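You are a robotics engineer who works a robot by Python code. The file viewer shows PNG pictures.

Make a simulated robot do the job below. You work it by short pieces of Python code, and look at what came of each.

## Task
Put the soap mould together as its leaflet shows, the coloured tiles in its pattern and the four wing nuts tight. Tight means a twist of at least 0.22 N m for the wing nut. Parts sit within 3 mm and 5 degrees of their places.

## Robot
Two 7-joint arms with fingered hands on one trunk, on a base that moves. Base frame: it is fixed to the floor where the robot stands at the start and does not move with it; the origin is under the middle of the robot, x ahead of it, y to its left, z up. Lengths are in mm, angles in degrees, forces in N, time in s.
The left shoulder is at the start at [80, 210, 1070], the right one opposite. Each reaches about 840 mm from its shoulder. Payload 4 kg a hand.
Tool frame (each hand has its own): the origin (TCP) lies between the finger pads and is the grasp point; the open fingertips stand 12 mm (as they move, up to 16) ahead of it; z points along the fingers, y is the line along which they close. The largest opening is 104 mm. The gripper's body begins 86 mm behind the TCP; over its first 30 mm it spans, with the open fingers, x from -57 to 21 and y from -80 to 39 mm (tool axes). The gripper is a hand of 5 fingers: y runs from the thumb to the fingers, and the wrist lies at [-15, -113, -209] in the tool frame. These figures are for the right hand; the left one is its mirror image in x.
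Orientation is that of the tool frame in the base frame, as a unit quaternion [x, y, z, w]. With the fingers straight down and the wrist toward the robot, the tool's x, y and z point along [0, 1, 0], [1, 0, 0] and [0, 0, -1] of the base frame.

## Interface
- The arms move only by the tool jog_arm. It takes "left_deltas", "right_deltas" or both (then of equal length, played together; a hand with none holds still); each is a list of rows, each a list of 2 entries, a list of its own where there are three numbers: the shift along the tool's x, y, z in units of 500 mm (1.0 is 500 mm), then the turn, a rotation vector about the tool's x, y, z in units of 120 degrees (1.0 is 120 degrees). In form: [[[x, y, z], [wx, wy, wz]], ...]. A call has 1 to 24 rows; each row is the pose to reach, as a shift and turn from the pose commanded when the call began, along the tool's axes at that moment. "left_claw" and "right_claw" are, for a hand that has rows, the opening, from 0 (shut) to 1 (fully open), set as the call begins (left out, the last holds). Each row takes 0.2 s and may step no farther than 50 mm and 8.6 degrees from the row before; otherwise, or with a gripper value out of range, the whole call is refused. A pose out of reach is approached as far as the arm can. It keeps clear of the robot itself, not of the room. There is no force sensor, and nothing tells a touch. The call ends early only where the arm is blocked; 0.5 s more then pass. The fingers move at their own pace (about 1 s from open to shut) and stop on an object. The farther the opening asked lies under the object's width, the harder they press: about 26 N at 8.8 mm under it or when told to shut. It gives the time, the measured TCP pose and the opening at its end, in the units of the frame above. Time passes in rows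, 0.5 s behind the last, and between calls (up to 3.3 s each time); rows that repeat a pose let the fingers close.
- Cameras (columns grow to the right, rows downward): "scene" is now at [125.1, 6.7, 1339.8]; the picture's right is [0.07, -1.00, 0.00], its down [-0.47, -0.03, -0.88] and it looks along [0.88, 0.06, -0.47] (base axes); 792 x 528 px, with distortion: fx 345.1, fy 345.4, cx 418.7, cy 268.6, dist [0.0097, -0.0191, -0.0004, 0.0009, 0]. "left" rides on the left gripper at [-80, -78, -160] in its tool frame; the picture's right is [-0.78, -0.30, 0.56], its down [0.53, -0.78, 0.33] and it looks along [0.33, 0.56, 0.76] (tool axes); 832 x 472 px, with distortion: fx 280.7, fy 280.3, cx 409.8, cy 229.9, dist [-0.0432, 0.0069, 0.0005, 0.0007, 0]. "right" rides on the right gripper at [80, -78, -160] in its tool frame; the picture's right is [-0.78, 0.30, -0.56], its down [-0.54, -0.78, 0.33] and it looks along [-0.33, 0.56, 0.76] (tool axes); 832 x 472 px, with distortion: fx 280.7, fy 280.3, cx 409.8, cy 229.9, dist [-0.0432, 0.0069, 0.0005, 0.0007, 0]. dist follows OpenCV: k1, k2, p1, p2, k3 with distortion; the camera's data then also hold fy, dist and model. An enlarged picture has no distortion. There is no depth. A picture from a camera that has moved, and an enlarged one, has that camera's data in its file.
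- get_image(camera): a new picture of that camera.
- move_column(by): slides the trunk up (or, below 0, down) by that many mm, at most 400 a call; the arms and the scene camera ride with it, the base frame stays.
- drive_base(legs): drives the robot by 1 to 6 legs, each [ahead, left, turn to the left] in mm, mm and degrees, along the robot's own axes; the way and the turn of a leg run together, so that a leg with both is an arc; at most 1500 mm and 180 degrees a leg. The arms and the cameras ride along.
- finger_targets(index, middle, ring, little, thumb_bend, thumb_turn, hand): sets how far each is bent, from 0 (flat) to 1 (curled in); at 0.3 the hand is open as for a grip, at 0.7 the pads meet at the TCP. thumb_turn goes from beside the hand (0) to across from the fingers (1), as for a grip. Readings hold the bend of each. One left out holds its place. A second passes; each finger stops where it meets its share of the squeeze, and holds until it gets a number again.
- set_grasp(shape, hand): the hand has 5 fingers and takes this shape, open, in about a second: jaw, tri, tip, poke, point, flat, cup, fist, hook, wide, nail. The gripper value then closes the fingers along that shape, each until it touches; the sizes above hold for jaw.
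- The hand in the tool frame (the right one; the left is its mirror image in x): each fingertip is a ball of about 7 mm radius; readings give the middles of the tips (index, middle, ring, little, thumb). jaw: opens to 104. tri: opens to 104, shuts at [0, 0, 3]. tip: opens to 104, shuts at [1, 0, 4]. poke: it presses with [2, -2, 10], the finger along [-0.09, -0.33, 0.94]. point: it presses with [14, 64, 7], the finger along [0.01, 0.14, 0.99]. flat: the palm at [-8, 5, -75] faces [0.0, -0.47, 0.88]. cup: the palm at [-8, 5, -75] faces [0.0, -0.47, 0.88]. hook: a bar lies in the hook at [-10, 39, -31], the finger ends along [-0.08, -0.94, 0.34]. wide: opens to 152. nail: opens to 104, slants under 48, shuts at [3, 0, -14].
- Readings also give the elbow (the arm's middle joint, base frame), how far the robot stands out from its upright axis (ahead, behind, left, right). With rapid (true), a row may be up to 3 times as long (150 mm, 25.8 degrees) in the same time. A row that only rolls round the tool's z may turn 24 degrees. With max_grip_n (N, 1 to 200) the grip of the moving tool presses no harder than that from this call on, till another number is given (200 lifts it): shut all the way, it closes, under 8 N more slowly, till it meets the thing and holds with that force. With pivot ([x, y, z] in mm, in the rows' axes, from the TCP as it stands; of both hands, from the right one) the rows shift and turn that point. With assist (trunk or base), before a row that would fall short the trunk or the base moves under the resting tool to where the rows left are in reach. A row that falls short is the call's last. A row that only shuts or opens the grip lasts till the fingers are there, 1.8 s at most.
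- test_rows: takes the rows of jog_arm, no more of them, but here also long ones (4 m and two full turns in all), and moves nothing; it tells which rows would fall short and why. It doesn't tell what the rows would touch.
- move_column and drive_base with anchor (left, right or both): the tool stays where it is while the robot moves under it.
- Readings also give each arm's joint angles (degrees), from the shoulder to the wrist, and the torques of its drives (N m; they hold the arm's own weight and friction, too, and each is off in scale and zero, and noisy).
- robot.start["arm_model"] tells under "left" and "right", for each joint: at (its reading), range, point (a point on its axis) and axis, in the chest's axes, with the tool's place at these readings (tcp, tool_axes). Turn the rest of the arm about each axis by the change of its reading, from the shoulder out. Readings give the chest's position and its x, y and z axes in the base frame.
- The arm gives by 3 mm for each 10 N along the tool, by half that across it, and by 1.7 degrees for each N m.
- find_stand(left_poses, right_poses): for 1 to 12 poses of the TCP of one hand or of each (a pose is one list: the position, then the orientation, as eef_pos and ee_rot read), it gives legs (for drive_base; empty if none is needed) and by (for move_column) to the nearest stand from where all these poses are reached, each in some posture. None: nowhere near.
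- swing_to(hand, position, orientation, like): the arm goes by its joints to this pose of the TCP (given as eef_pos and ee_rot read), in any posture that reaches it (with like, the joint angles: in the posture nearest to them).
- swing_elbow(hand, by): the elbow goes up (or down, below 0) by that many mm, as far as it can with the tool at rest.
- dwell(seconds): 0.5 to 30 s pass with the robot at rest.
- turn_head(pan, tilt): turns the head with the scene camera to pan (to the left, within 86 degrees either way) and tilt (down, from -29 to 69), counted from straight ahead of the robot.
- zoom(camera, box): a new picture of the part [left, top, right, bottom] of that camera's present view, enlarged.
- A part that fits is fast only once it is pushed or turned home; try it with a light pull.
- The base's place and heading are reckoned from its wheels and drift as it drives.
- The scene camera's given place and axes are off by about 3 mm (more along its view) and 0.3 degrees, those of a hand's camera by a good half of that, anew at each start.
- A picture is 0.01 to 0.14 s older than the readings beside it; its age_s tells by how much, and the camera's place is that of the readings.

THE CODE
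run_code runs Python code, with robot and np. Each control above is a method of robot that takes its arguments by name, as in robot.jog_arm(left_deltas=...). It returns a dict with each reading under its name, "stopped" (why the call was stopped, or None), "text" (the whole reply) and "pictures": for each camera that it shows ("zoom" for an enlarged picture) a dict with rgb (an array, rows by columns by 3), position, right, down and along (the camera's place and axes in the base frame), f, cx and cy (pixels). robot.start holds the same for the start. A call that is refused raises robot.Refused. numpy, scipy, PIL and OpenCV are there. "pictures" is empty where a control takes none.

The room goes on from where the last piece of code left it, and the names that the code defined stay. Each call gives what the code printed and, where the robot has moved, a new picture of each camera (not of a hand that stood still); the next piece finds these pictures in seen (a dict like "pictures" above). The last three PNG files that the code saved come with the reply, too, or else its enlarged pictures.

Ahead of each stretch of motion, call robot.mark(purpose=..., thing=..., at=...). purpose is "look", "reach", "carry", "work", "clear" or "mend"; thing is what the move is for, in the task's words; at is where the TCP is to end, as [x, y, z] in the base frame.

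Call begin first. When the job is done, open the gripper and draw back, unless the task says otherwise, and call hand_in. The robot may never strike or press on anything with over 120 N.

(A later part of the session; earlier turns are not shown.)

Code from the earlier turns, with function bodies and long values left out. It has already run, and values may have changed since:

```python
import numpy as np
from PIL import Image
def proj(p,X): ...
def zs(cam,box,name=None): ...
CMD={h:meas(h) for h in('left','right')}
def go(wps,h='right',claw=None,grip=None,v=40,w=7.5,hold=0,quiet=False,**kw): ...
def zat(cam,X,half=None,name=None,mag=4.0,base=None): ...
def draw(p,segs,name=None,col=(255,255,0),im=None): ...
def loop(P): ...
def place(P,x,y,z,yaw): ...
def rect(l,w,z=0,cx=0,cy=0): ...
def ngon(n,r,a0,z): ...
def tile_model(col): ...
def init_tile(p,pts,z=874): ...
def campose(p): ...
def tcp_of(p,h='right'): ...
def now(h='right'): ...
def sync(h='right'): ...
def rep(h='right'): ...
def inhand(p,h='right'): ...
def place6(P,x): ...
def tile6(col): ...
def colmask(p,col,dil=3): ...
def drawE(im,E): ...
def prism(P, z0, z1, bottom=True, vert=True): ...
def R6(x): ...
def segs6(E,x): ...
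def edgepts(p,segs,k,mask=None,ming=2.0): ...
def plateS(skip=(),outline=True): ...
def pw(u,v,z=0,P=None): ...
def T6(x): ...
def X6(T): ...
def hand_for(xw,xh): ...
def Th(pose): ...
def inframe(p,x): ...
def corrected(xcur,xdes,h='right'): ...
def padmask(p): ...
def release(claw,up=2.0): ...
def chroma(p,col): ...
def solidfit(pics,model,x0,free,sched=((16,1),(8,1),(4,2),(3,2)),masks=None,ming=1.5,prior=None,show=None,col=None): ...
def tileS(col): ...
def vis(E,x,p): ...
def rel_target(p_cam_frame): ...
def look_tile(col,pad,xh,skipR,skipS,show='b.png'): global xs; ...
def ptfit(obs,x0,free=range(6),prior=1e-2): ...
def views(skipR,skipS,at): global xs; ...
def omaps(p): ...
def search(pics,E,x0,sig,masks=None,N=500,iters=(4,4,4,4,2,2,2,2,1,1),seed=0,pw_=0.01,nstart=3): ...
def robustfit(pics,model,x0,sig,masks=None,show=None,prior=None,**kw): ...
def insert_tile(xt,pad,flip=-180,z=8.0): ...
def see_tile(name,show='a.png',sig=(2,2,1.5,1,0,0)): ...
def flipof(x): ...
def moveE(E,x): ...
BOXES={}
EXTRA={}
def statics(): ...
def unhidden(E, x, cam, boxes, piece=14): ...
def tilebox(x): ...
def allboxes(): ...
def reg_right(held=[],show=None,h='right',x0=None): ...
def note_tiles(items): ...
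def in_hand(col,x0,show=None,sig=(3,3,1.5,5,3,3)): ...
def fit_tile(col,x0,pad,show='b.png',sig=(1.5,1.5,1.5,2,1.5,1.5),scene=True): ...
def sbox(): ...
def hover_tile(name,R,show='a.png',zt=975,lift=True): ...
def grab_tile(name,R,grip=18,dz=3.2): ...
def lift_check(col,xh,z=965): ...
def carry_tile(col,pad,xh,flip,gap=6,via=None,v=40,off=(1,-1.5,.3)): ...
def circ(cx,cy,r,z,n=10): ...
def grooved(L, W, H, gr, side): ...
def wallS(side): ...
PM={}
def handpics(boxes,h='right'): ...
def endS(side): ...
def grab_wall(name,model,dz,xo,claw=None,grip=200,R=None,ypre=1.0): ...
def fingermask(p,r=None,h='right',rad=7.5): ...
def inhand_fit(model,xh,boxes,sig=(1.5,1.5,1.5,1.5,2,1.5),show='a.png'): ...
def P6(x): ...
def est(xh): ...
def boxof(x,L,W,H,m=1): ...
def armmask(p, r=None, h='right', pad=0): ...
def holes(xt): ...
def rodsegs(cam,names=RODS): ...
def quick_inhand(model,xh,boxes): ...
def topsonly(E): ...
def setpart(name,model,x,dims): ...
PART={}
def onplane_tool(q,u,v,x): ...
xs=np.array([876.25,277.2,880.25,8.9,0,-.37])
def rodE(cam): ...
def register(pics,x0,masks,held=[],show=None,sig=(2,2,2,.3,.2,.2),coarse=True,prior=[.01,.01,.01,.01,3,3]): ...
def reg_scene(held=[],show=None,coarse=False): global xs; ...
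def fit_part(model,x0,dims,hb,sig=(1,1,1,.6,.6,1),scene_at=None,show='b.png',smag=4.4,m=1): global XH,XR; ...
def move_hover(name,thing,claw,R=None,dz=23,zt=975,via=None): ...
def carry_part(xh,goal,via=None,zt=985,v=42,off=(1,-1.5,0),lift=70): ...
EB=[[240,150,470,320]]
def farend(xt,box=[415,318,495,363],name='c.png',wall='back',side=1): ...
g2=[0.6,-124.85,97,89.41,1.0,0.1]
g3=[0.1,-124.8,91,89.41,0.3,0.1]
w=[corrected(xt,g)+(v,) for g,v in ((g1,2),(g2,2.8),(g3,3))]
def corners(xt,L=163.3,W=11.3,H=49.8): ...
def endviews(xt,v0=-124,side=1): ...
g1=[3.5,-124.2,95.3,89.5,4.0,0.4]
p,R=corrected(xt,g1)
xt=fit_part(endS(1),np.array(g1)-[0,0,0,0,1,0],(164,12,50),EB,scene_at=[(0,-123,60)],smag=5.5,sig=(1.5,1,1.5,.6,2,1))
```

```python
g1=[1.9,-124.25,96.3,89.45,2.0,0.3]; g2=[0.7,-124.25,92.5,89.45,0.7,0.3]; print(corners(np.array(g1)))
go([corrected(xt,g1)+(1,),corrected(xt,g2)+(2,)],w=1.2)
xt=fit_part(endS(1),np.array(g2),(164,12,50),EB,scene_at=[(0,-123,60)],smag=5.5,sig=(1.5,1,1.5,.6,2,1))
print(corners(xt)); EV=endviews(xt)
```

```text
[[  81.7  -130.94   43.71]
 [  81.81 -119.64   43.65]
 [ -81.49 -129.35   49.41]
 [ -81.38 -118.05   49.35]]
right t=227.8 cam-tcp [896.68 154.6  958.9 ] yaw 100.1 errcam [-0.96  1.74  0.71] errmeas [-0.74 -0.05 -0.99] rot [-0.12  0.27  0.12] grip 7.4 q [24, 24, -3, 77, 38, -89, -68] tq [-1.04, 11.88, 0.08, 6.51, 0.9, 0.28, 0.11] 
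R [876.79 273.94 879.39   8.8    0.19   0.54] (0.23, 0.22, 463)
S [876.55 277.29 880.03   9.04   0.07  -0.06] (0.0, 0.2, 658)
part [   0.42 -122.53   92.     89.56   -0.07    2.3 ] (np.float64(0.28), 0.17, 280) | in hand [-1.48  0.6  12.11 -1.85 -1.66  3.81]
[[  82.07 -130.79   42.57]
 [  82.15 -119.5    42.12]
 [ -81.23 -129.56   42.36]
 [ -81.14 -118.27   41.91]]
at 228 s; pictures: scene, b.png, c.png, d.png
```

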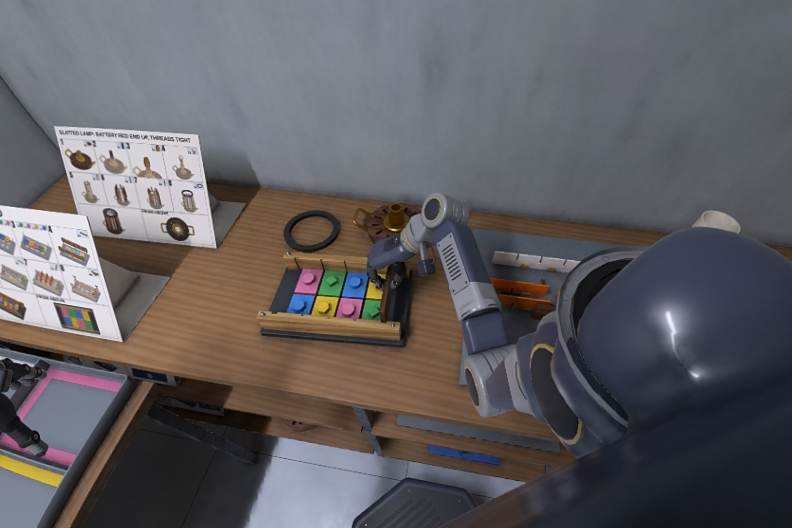

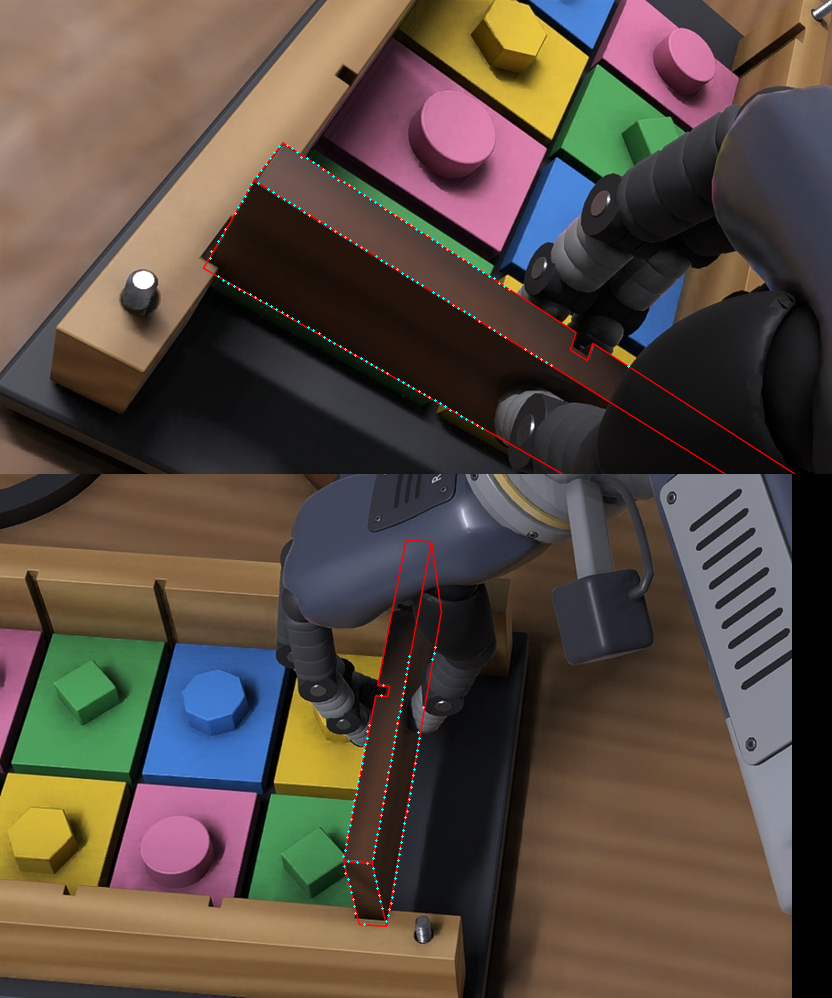

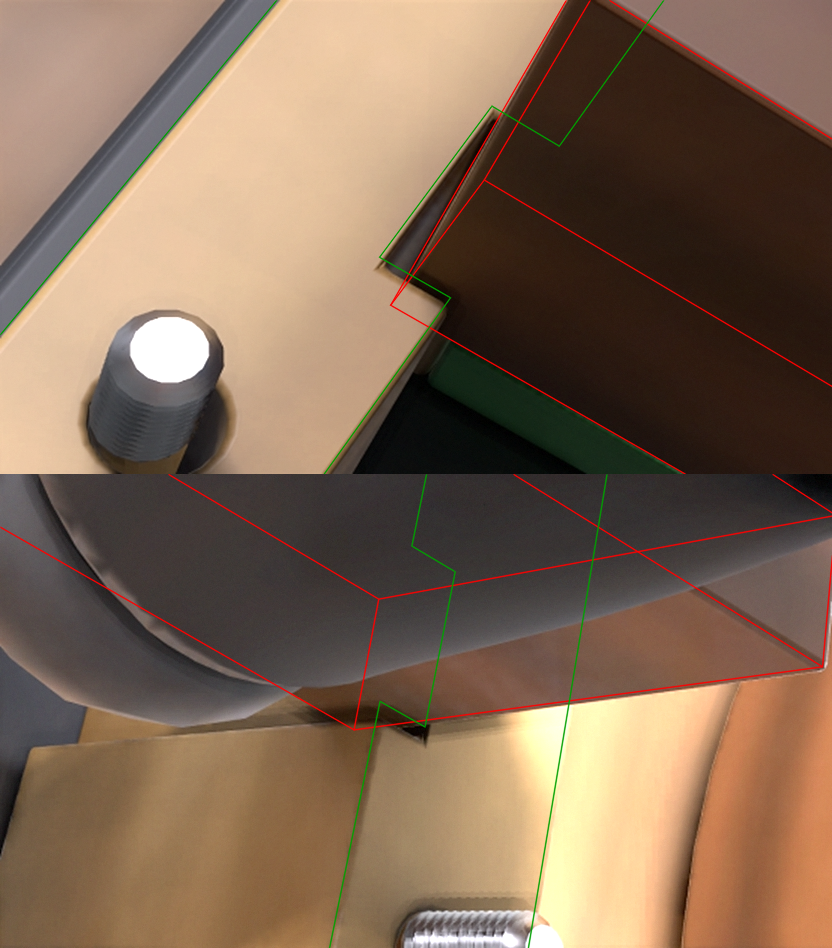

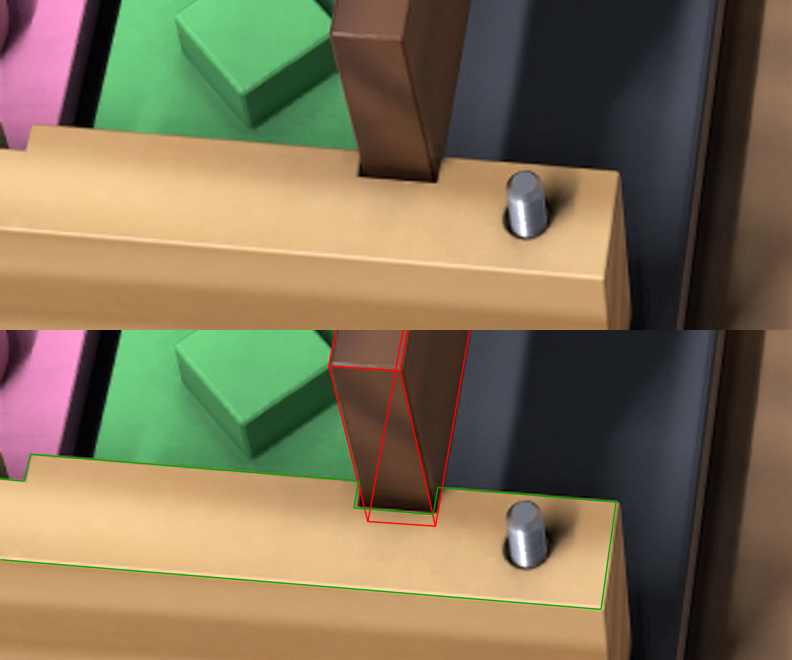

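```python
robot.mark(purpose='carry',thing='end wall',at=[898,152,915])
w=[corrected(xt,g)+(v,) for g,v in (([0.3,-124.2,82,89.55,0,1.6],4),([0.2,-124.5,58,89.55,0,1.2],8),([0.2,-124.5,48.8,89.55,0,1.2],4))]
go(w,w=2)
xt=fit_part(endS(1),[0,-124.5,50,89.6,0,0],(164,12,50),EB,scene_at=[(0,-123,40)],smag=5.5,sig=(1.5,1,2.5,.6,2,1))
print(corners(xt))
```

```text
right t=229.8 cam-tcp [897.96 153.19 916.12] yaw 100.2 errcam [0.29 2.07 1.11] errmeas [-1.87  1.68 -0.21] rot [ 0.19 -0.23  0.19] grip 7.4 q [24, 22, -2, 71, 40, -82, -74] tq [-0.27, 9.81, 0.41, 5.35, 0.41, 0.12, 0.03] 
R [878.82 273.65 878.71   8.76   0.14   0.36] (0.21, 0.29, 480)
S [876.47 277.31 880.02   9.04   0.07  -0.07] (0.0, 0.24, 662)
part [   0.08 -124.25   50.13   89.61   -0.04   -0.07] (np.float64(0.23), 0.18, 193) | in hand [-1.73  0.57 12.52 -1.88 -1.33  2.83]
[[  81.73 -130.41    0.38]
 [  81.8  -119.11    0.4 ]
 [ -81.57 -129.28    0.26]
 [ -81.49 -117.98    0.28]]
at 230 s; pictures: scene, right, a.png, b.png
```

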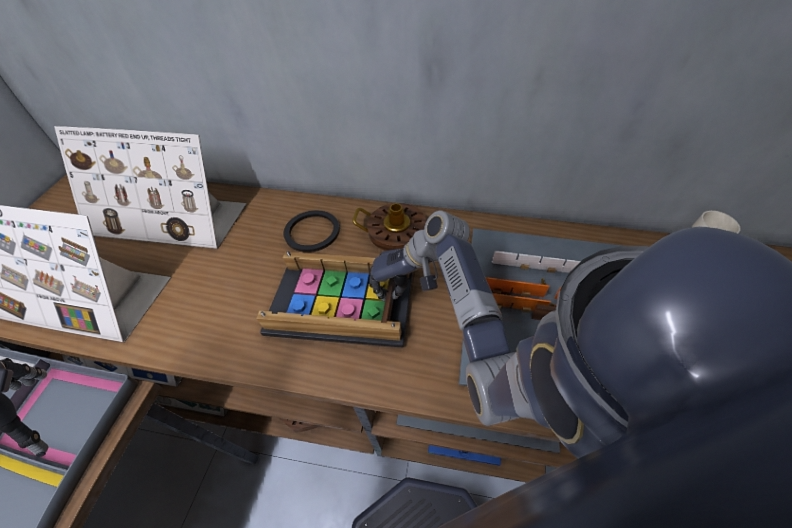

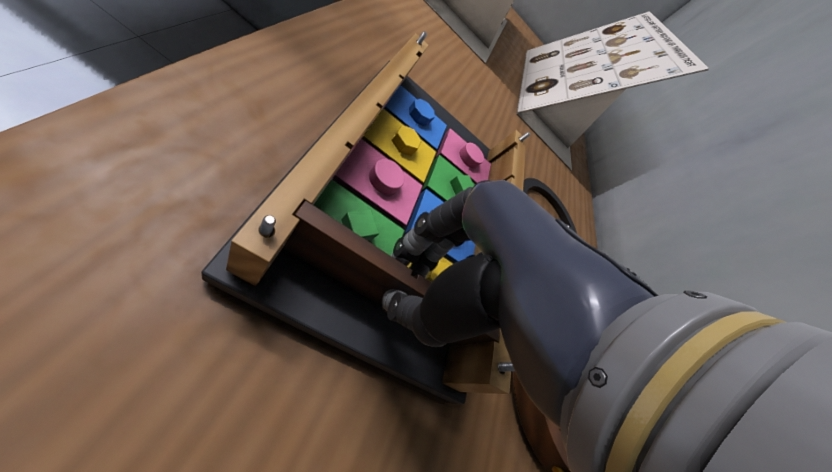

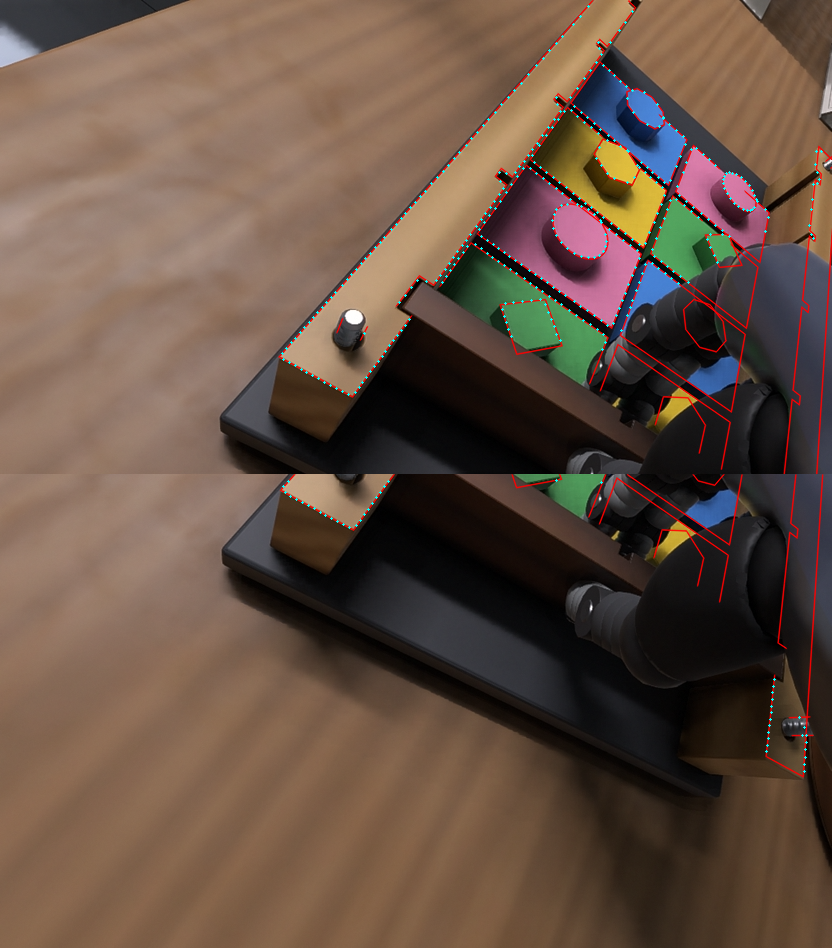

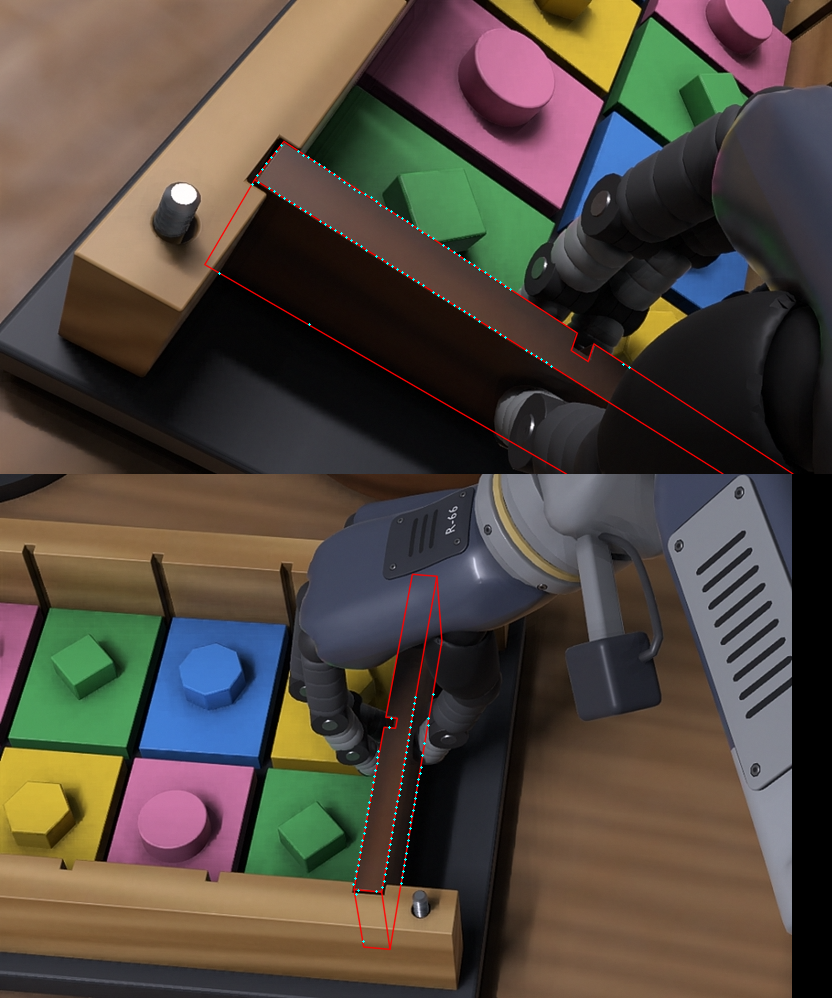

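```python
setpart('endB',endS(1),[0.1,-124.3,50,89.6,0,0],(163.3,11.3,50))
robot.mark(purpose='clear',thing='end wall',at=[898,151,947])
release(.22,up=1.5)
r=move_hover('endA','end wall',.22,dz=23,zt=980)
print(r['right_fingertips'])
P=zs('right',[200,100,520,330],'c.png')
```

```text
every row is in reach
right fingertips at the last pose, as now bent (base frame): [[966.0, -263.0, 936.0], [966.0, -281.0, 936.0], [949.0, -299.0, 1005.0], [948.0, -311.0, 1010.0], [933.0, -273.0, 937.0]]
right t=234.4 cam-tcp [ 953.09 -274.23  940.45] yaw 3.0 errcam [-0.15 -0.34  0.1 ] errmeas [-1.34  0.69 -1.35] rot [-0.2   0.01  0.05] grip 23.9 q [54, 5, 28, 98, 20, -72, -38] tq [-0.13, 6.61, -0.11, 6.78, 0.37, 0.65, 0.0] 
[[9.3, 17.8, 4.1], [-8.4, 17.7, 4.3], [-24.8, -6.1, -55.2], [-36.1, -8.7, -62.0], [0.2, -19.6, 2.5]]
at 234 s; pictures: scene, right, c.png
```

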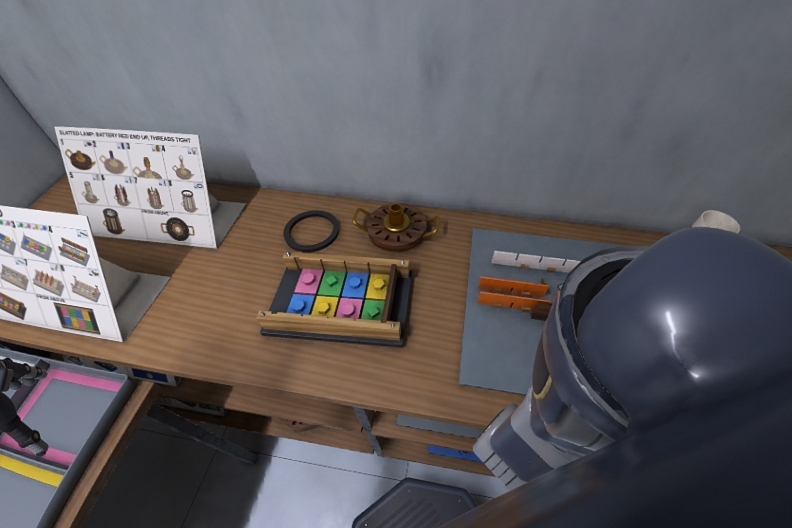

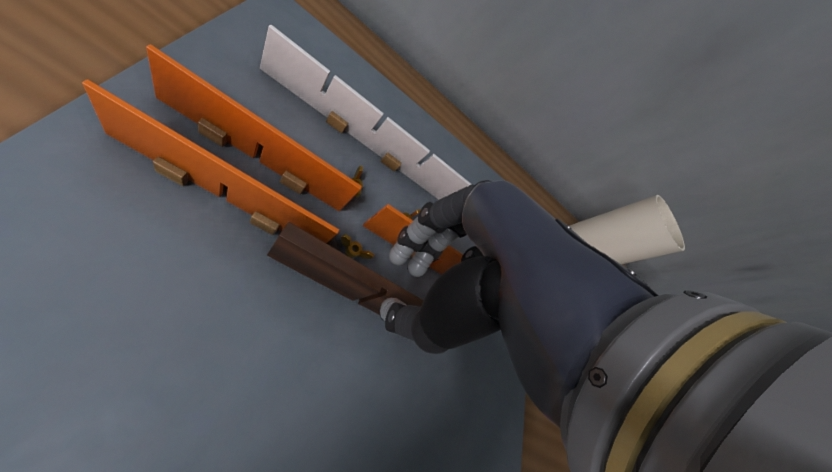

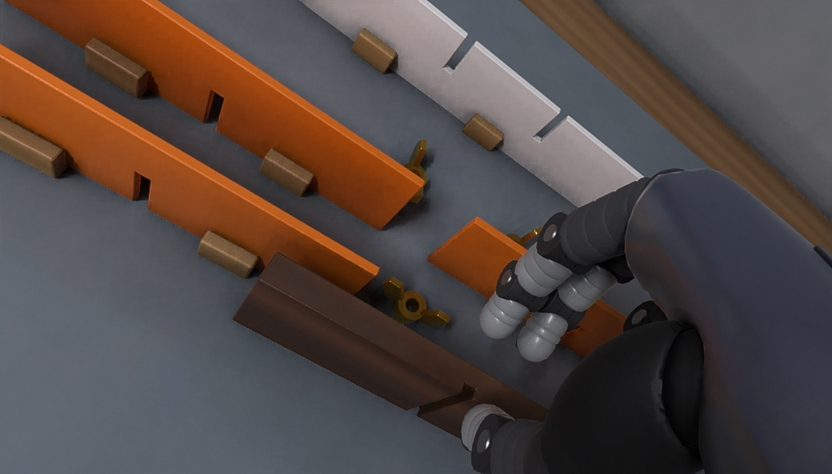

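```python
ps,ms=handpics([[240,170,470,340]])
x0=np.r_[PM['endA'][:6]]; print(x0)
xa,e=robustfit(ps,endS(-1),x0,(2,2,0,1,0,0),ms,'a.png'); print(xa,e)
reg_scene([], 'b.png'); print(xs)
for nm,side in (('back',-1),('front',1)):
    pics=[inframe(zat('scene',xs[:3]+R6(xs)@np.array([PART[nm][0],vv,45.]),mag=9),xs) for vv in (100,-100)]
    xw,e=robustfit(pics,wallS(side),PART[nm],(.7,.7,0,.2,0,0),None,'c.png' if nm=='back' else None); print(nm,xw,e)
```

```text
[ 952.54 -272.39  917.35    2.98    0.     -0.  ]
[ 952.55 -272.46  917.35    3.45   -0.     -0.  ] (np.float64(0.43), 0.23, 195)
[876.42 277.39 879.98   9.04   0.05  -0.07]
back [87.78 -1.15 50.    0.15  0.    0.  ] (np.float64(0.25), 0.27, 571)
front [-87.97  -0.17  50.    -0.01  -0.     0.  ] (np.float64(0.3), 0.45, 478)
at 234 s; pictures: a.png, b.png, c.png
```

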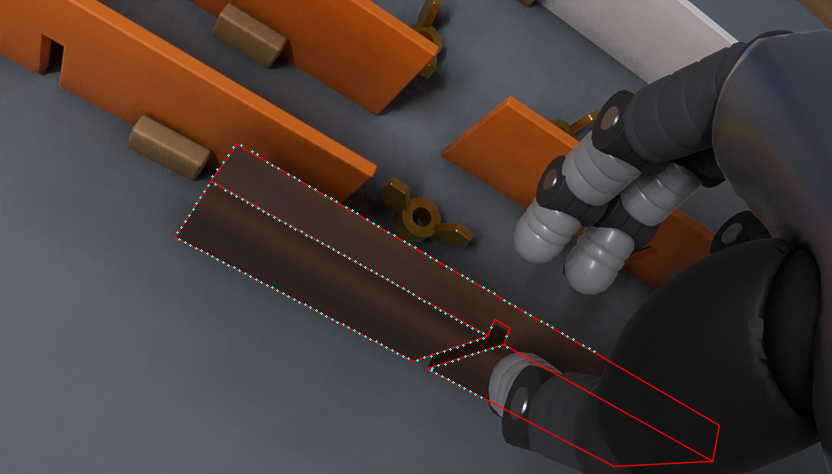

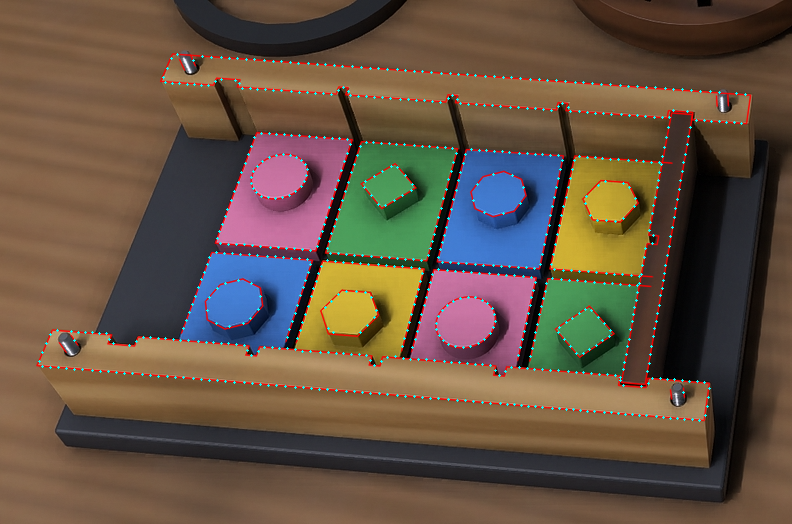

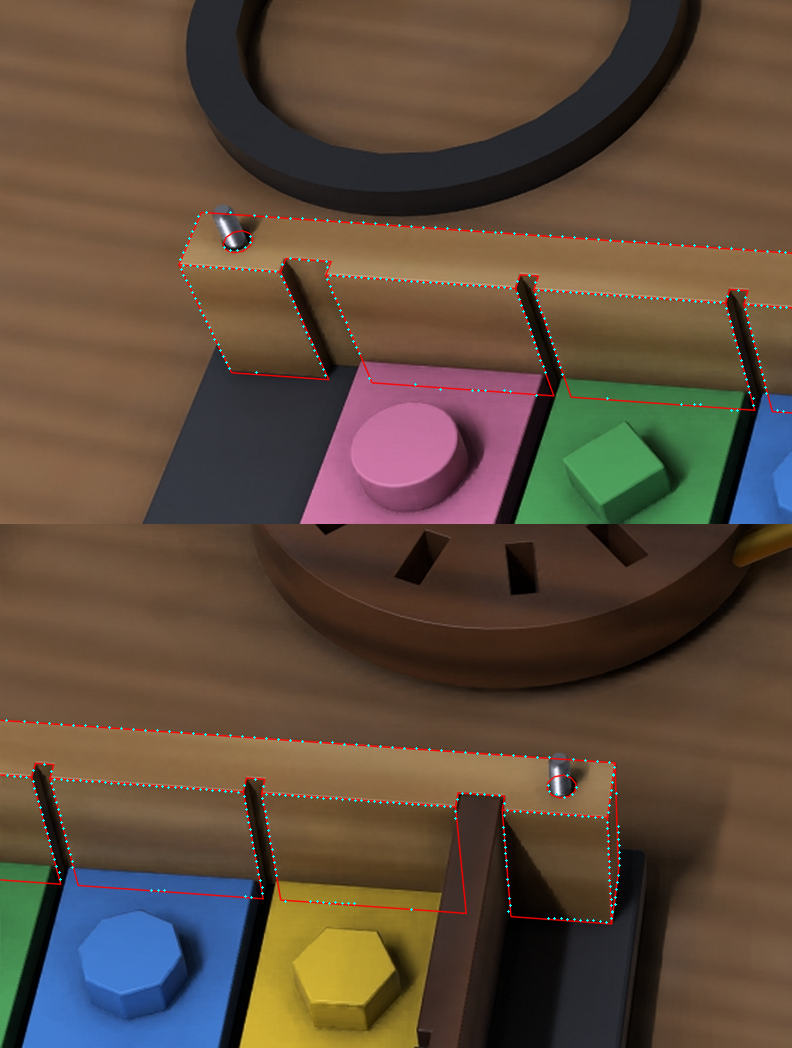

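```python
setpart('back',wallS(-1),[87.8,-1.15,50,0.15,0,0],(320,20,50)); setpart('front',wallS(1),[-88,-0.2,50,0,0,0],(320,20,50))
print(BOXES['back'])
PM['endA']=np.r_[xa[:6]]
robot.mark(purpose='reach',thing='end wall',at=[953,-272,907])
xh=grab_wall('endA',endS(-1),10,0,grip=10)
ps,ms=handpics([[240,170,470,340]])
xa2,e=robustfit(ps,endS(-1),xa,(2,2,0,1,0,2),ms,'a.png'); print(xa2,e); xh=X6(np.linalg.inv(Th(now()))@T6(xa2)); print(xh)
```

```text
(array([87.8 , -1.15, 50.  ,  0.15,  0.  ,  0.  ]), [-10.0, -160.0, -50], [10.0, 160.0, 0])
right t=235.4 cam-tcp [ 953.7  -269.82  905.38] yaw 3.5 errcam [ 0.    2.24 -1.87] errmeas [-1.8   1.66 -0.46] rot [-0.24  0.02  0.07] grip 23.9 q [54, 3, 28, 92, 21, -65, -40] tq [-0.66, 6.45, -0.31, 6.88, 0.34, 0.62, 0.08] 
right t=236.5 cam-tcp [ 953.33 -269.91  905.04] yaw 3.5 errcam [-0.37  2.14 -2.22] errmeas [-2.2   1.66 -0.76] rot [-0.27  0.01  0.06] grip 7.3 q [54, 3, 28, 92, 21, -65, -40] tq [0.08, 7.32, 0.12, 6.67, 0.4, 0.62, 0.03] 
[[9.2, 9.6, 3.5], [-8.6, 8.9, 4.0], [-24.7, -6.6, -57.6], [-36.0, -7.7, -63.6], [0.2, -11.0, 1.5]] [-1.32 -2.61 11.96 -0.07  0.24 -0.04]
[ 950.26 -272.67  917.35    2.83    0.      0.74] (np.float64(0.32), 0.22, 176)
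[-3.24 -2.62 12.3  -0.68  0.27  0.72]
at 236 s; pictures: scene, right, a.png
```

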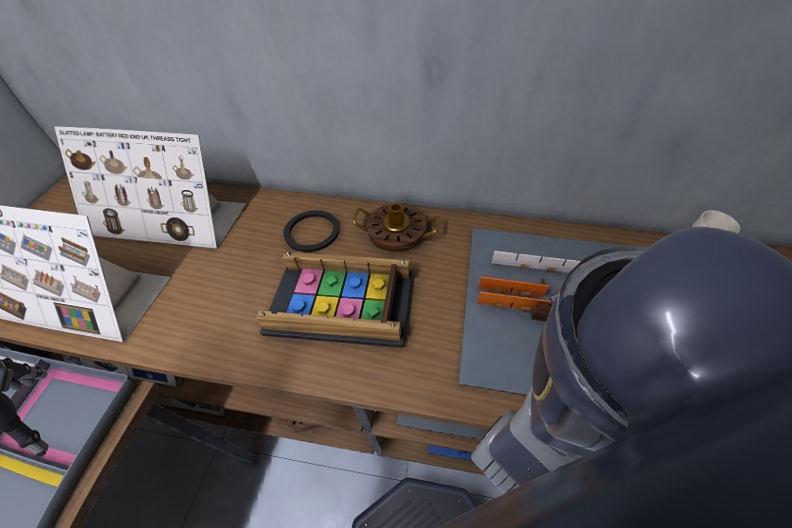

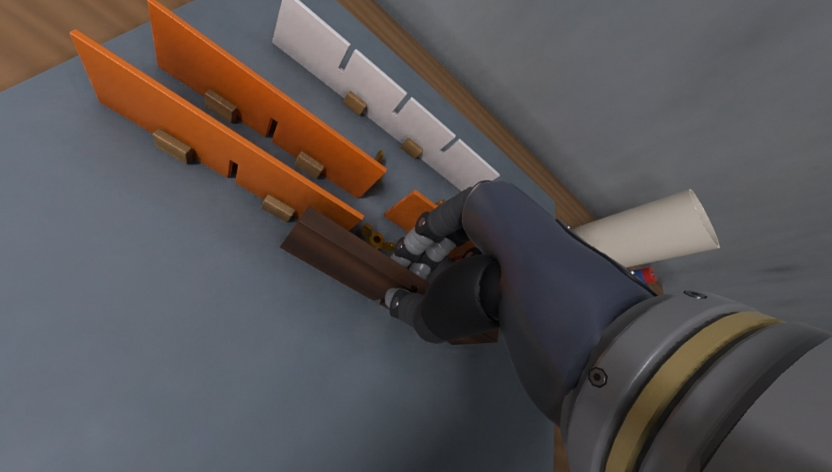

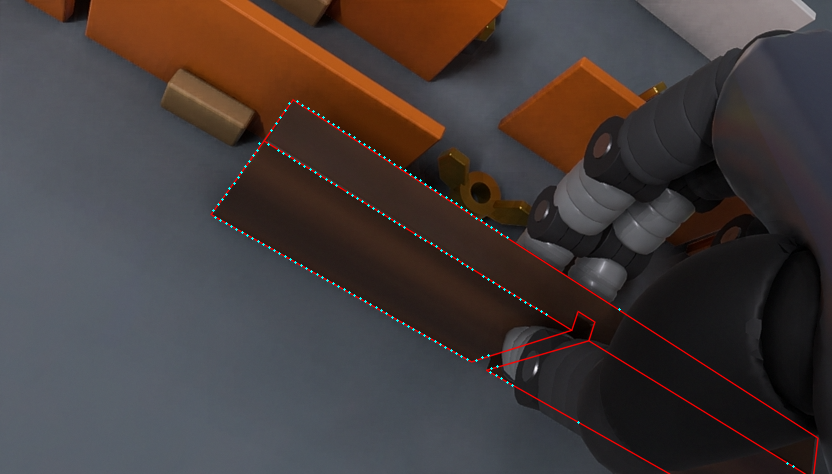

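```python
goal=[-0.3,123.0,107,89.67,0,0]
robot.mark(purpose='carry',thing='end wall',at=[859,396,916])
r=carry_part(xh,goal,via=(880,60),zt=988)
LB=[[240,150,470,320],[380,280,520,380]]
xt=fit_part(endS(-1),goal,(164,12,50),EB,scene_at=[(0,123,80)],smag=5.5,sig=(2,2,1.5,1.5,1.5,1.5))
print(corners(xt))
```

```text
every row is in reach
right fingertips at the last pose, as now bent (base frame): [[846.0, 404.0, 969.0], [863.0, 407.0, 969.0], [882.0, 393.0, 1030.0], [893.0, 393.0, 1037.0], [858.0, 386.0, 971.0]]
right t=242.5 cam-tcp [856.42 396.21 973.72] yaw 98.9 errcam [-0.28  0.38  0.19] errmeas [ 1.    1.27 -0.33] rot [ 0.1   0.1  -0.02] grip 5.7 q [-1, 51, -14, 40, 37, -62, -47] tq [0.02, 18.1, 1.46, 6.7, 0.53, 0.62, 0.01] 
[[7.8, 7.7, 4.3], [-8.2, 8.1, 3.0], [-24.7, -5.4, -64.8], [-36.5, -5.1, -69.8], [-0.2, -10.8, 2.0]]
R [877.6  272.93 878.56   8.55   0.05   0.49] (0.08, 0.25, 815)
S [876.61 277.38 880.04   9.01   0.06  -0.09] (0.0, 0.2, 514)
part [ -1.17 122.19 107.63  90.43  -2.1    1.69] (np.float64(0.33), 0.2, 292) | in hand [-2.79 -2.38 12.61  0.09 -1.42  2.47]
[[ 82.3  115.78  61.04]
 [ 82.22 127.08  60.71]
 [-80.89 114.4   55.06]
 [-80.97 125.69  54.73]]
at 243 s; pictures: scene, right, a.png, b.png
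```

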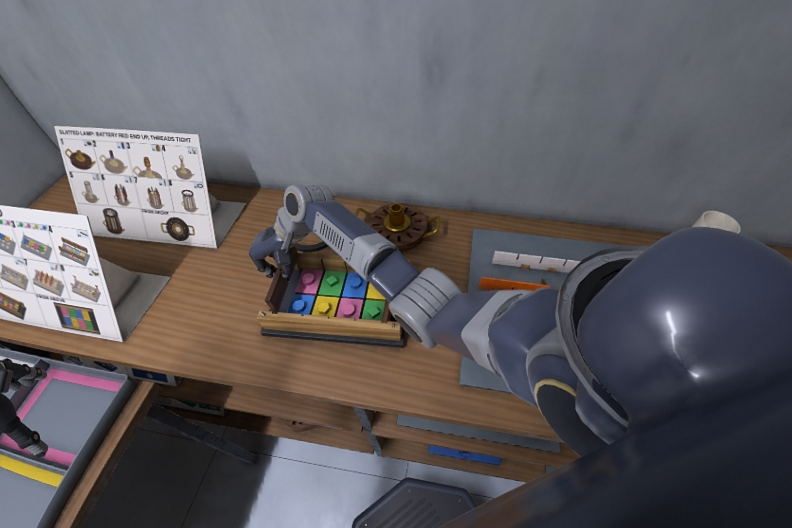

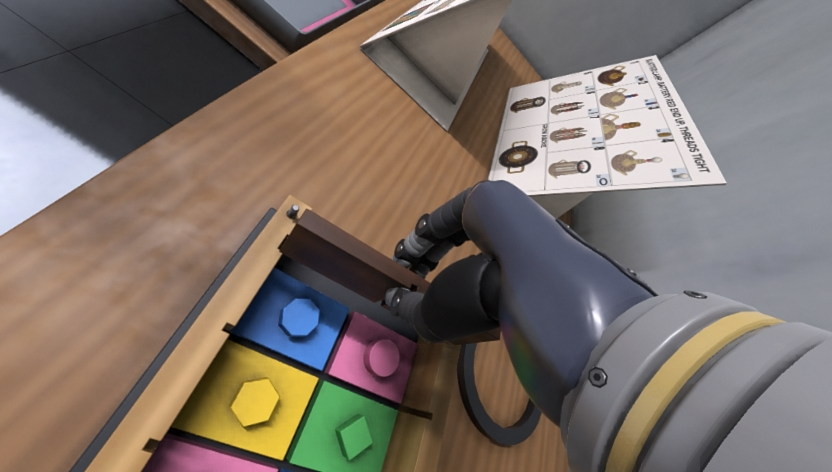

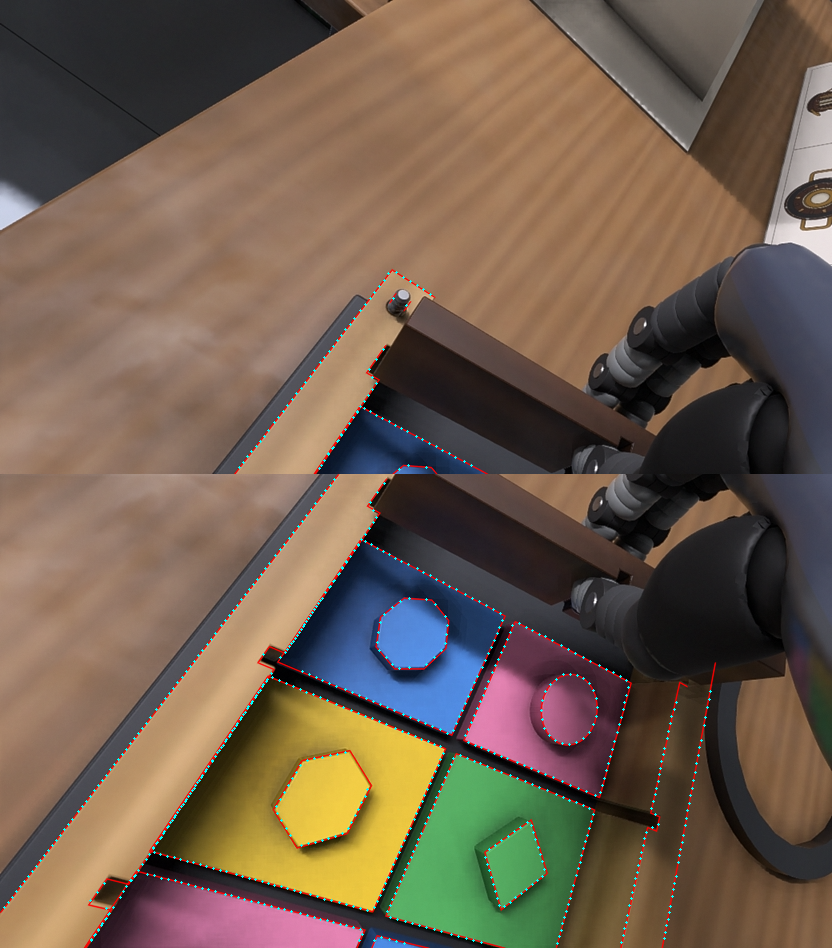

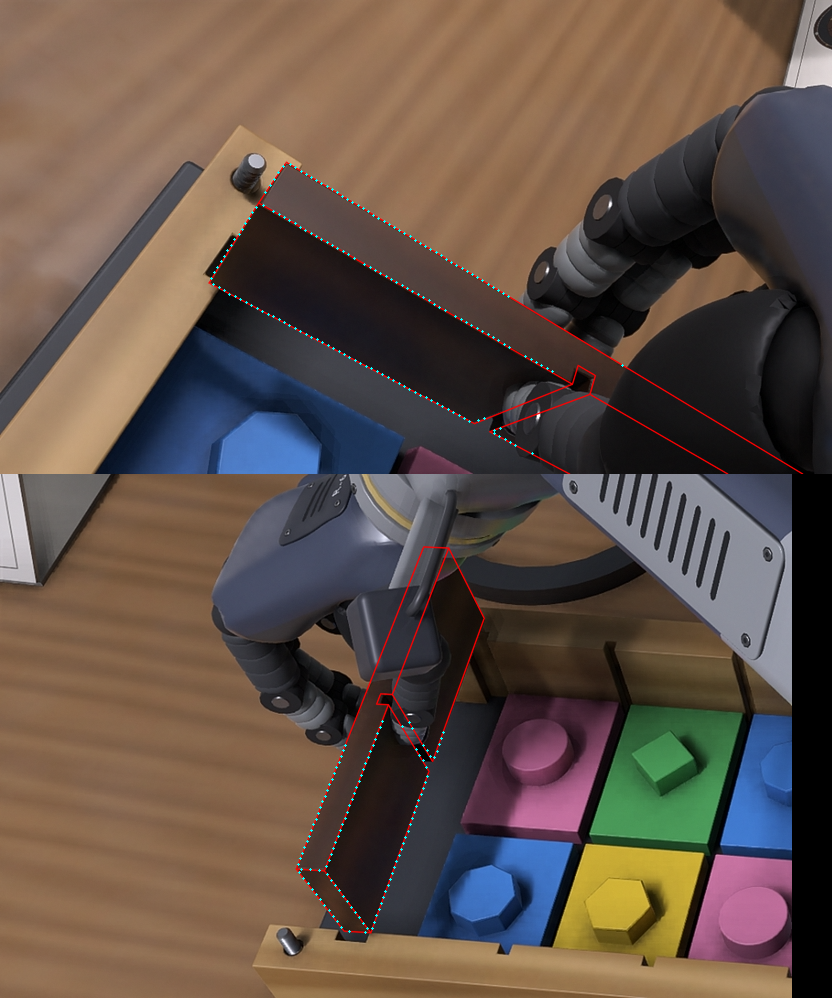

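```python
g1=[-0.7,123.0,103.0,89.67,-0.5,0]; print(corners(np.array(g1)))
go([corrected(xt,g1)+(2.5,)],w=1.3)
xt=fit_part(endS(-1),g1,(164,12,50),LB,scene_at=[(0,123,80)],smag=5.5,sig=(1.5,1.5,1.5,1,1.5,1.5))
print(corners(xt)); EV=endviews(xt,123,-1)
```

```text
[[ 81.35 116.88  53.91]
 [ 81.41 128.18  53.91]
 [-81.94 117.82  52.49]
 [-81.88 129.12  52.49]]
right t=243.2 cam-tcp [856.07 398.51 968.18] yaw 98.1 errcam [-0.6   1.47 -0.83] errmeas [ 0.43  1.56 -1.71] rot [-0.01  0.09  0.02] grip 5.7 q [-1, 51, -12, 38, 39, -60, -48] tq [0.01, 16.89, 1.32, 7.23, 0.51, 0.58, 0.02] 
R [877.11 273.26 877.85   8.69   0.01   0.68] (0.07, 0.23, 790)
S [876.46 277.38 880.05   9.01   0.05  -0.11] (0.0, 0.2, 517)
part [ -0.43 123.86 102.6   89.76  -0.5    0.15] (np.float64(0.23), 0.19, 366) | in hand [-2.6  -2.37 12.47  0.26 -1.23  2.56]
[[ 81.63 117.73  53.53]
 [ 81.67 129.03  53.5 ]
 [-81.67 118.42  52.1 ]
 [-81.62 129.72  52.07]]
at 243 s; pictures: scene, right, b.png, c.png, d.png
```

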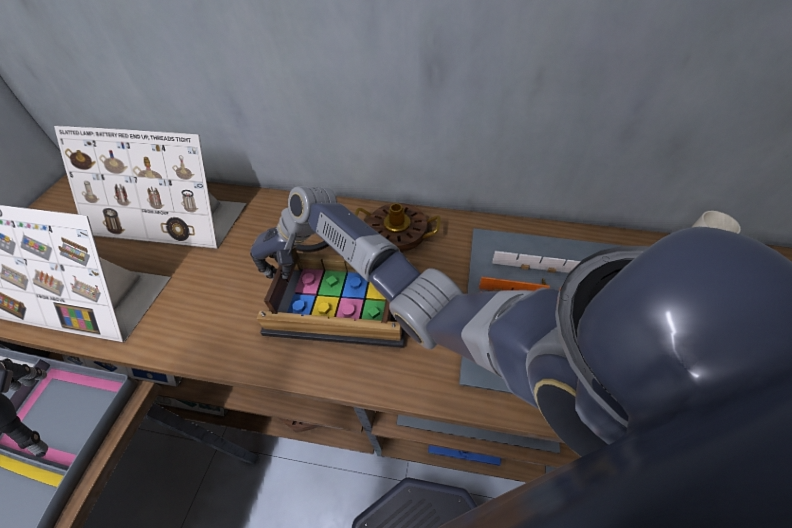

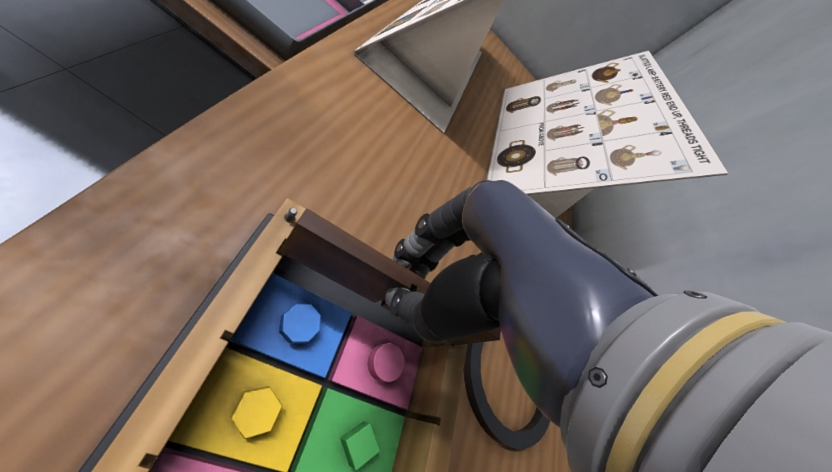

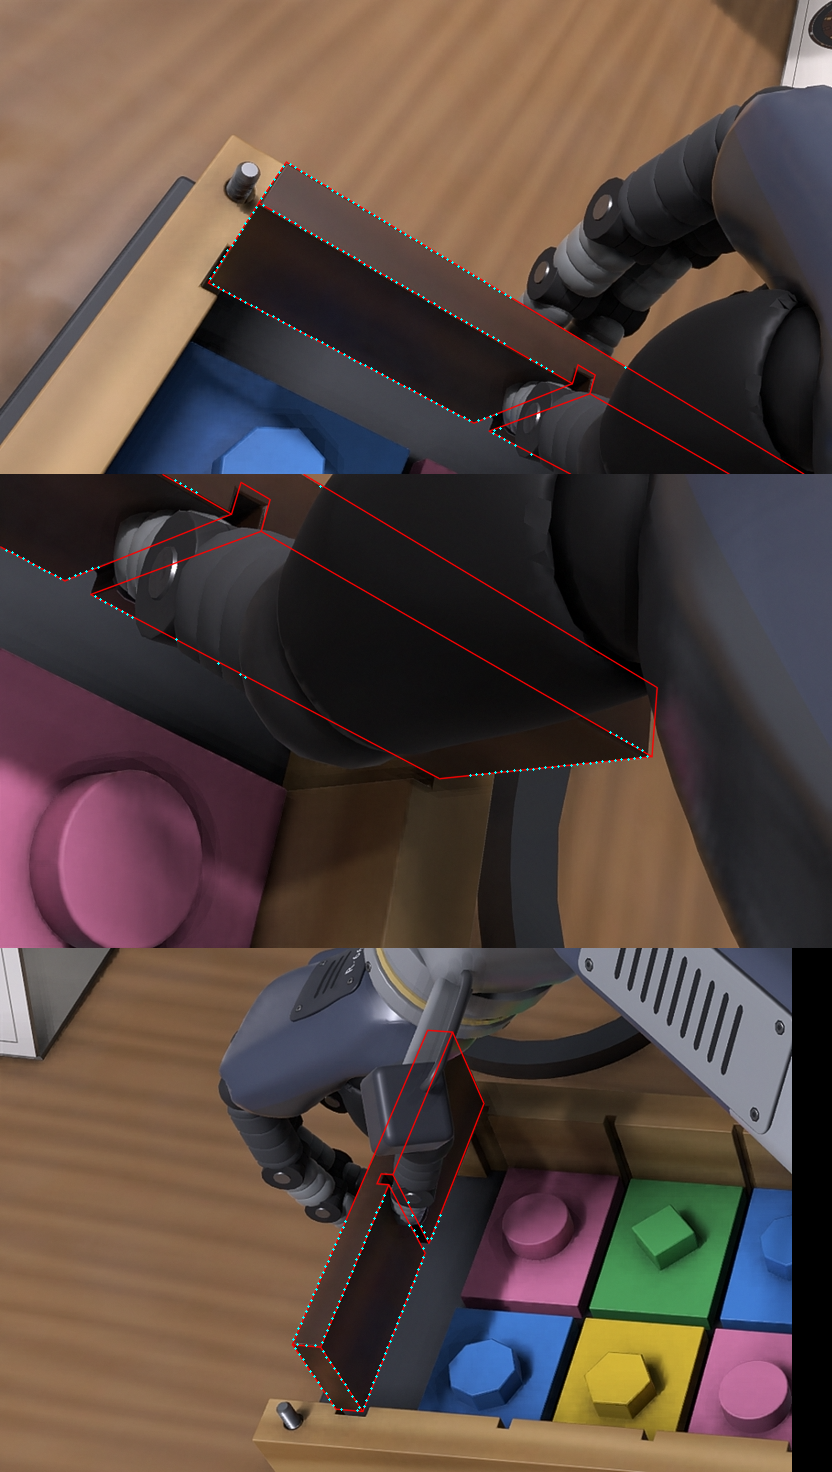

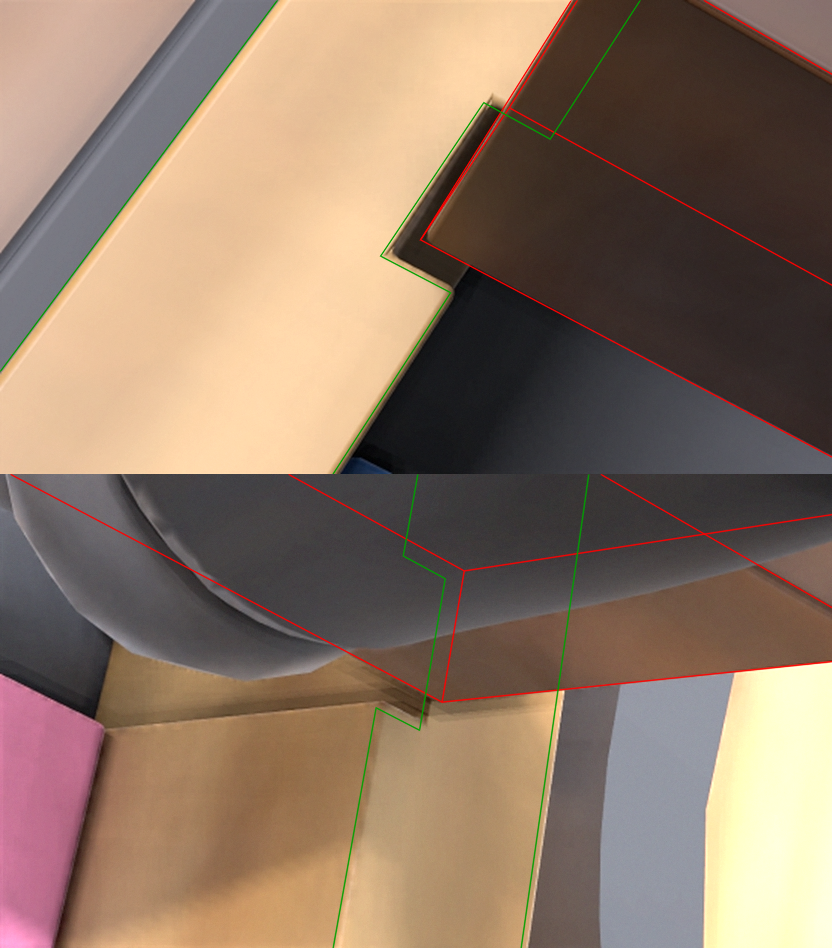

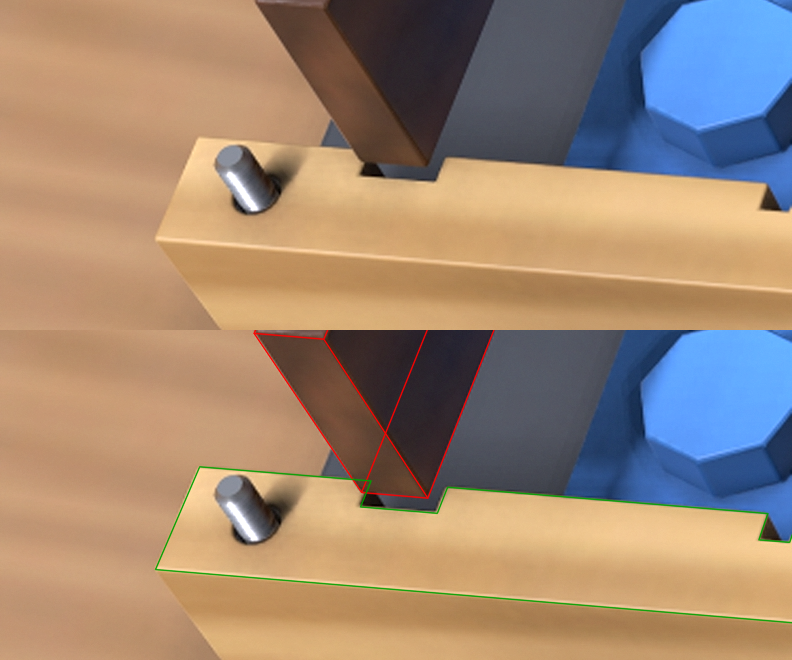

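```python
g1=[-0.5,123.45,101.3,89.72,-0.5,0.15]; g2=[-0.4,123.45,96,89.72,-0.3,0.15]
go([corrected(xt,g1)+(1.4,),corrected(xt,g2)+(1.8,)],w=1.3)
xt=fit_part(endS(-1),g2,(164,12,50),LB,scene_at=[(0,123,80)],smag=5.5,sig=(1.5,1.5,1.5,1,2.5,1.5),show=None)
print(corners(xt)); EV=endviews(xt,123,-1)
```

```text
right t=244.9 cam-tcp [856.4  398.1  961.08] yaw 98.1 errcam [-0.32  1.46 -1.33] errmeas [-0.12  0.76 -1.02] rot [-0.   -0.24  0.01] grip 5.7 q [-1, 50, -12, 38, 39, -59, -49] tq [-0.08, 17.67, 0.99, 7.23, 0.4, 0.38, 0.09] 
R [877.95 273.95 877.8    8.63   0.04   0.54] (0.07, 0.21, 810)
S [876.54 277.38 880.07   9.01   0.05  -0.12] (0.0, 0.19, 503)
part [ -0.97 122.88  95.4   89.7   -0.69  -0.06] (np.float64(0.21), 0.17, 346) | in hand [-2.63 -2.35 12.37  0.2  -1.43  2.28]
[[ 81.24 116.85  46.57]
 [ 81.3  128.15  46.58]
 [-82.05 117.7   44.61]
 [-81.99 129.    44.63]]
at 245 s; pictures: scene, right, a.png, c.png, d.png
```

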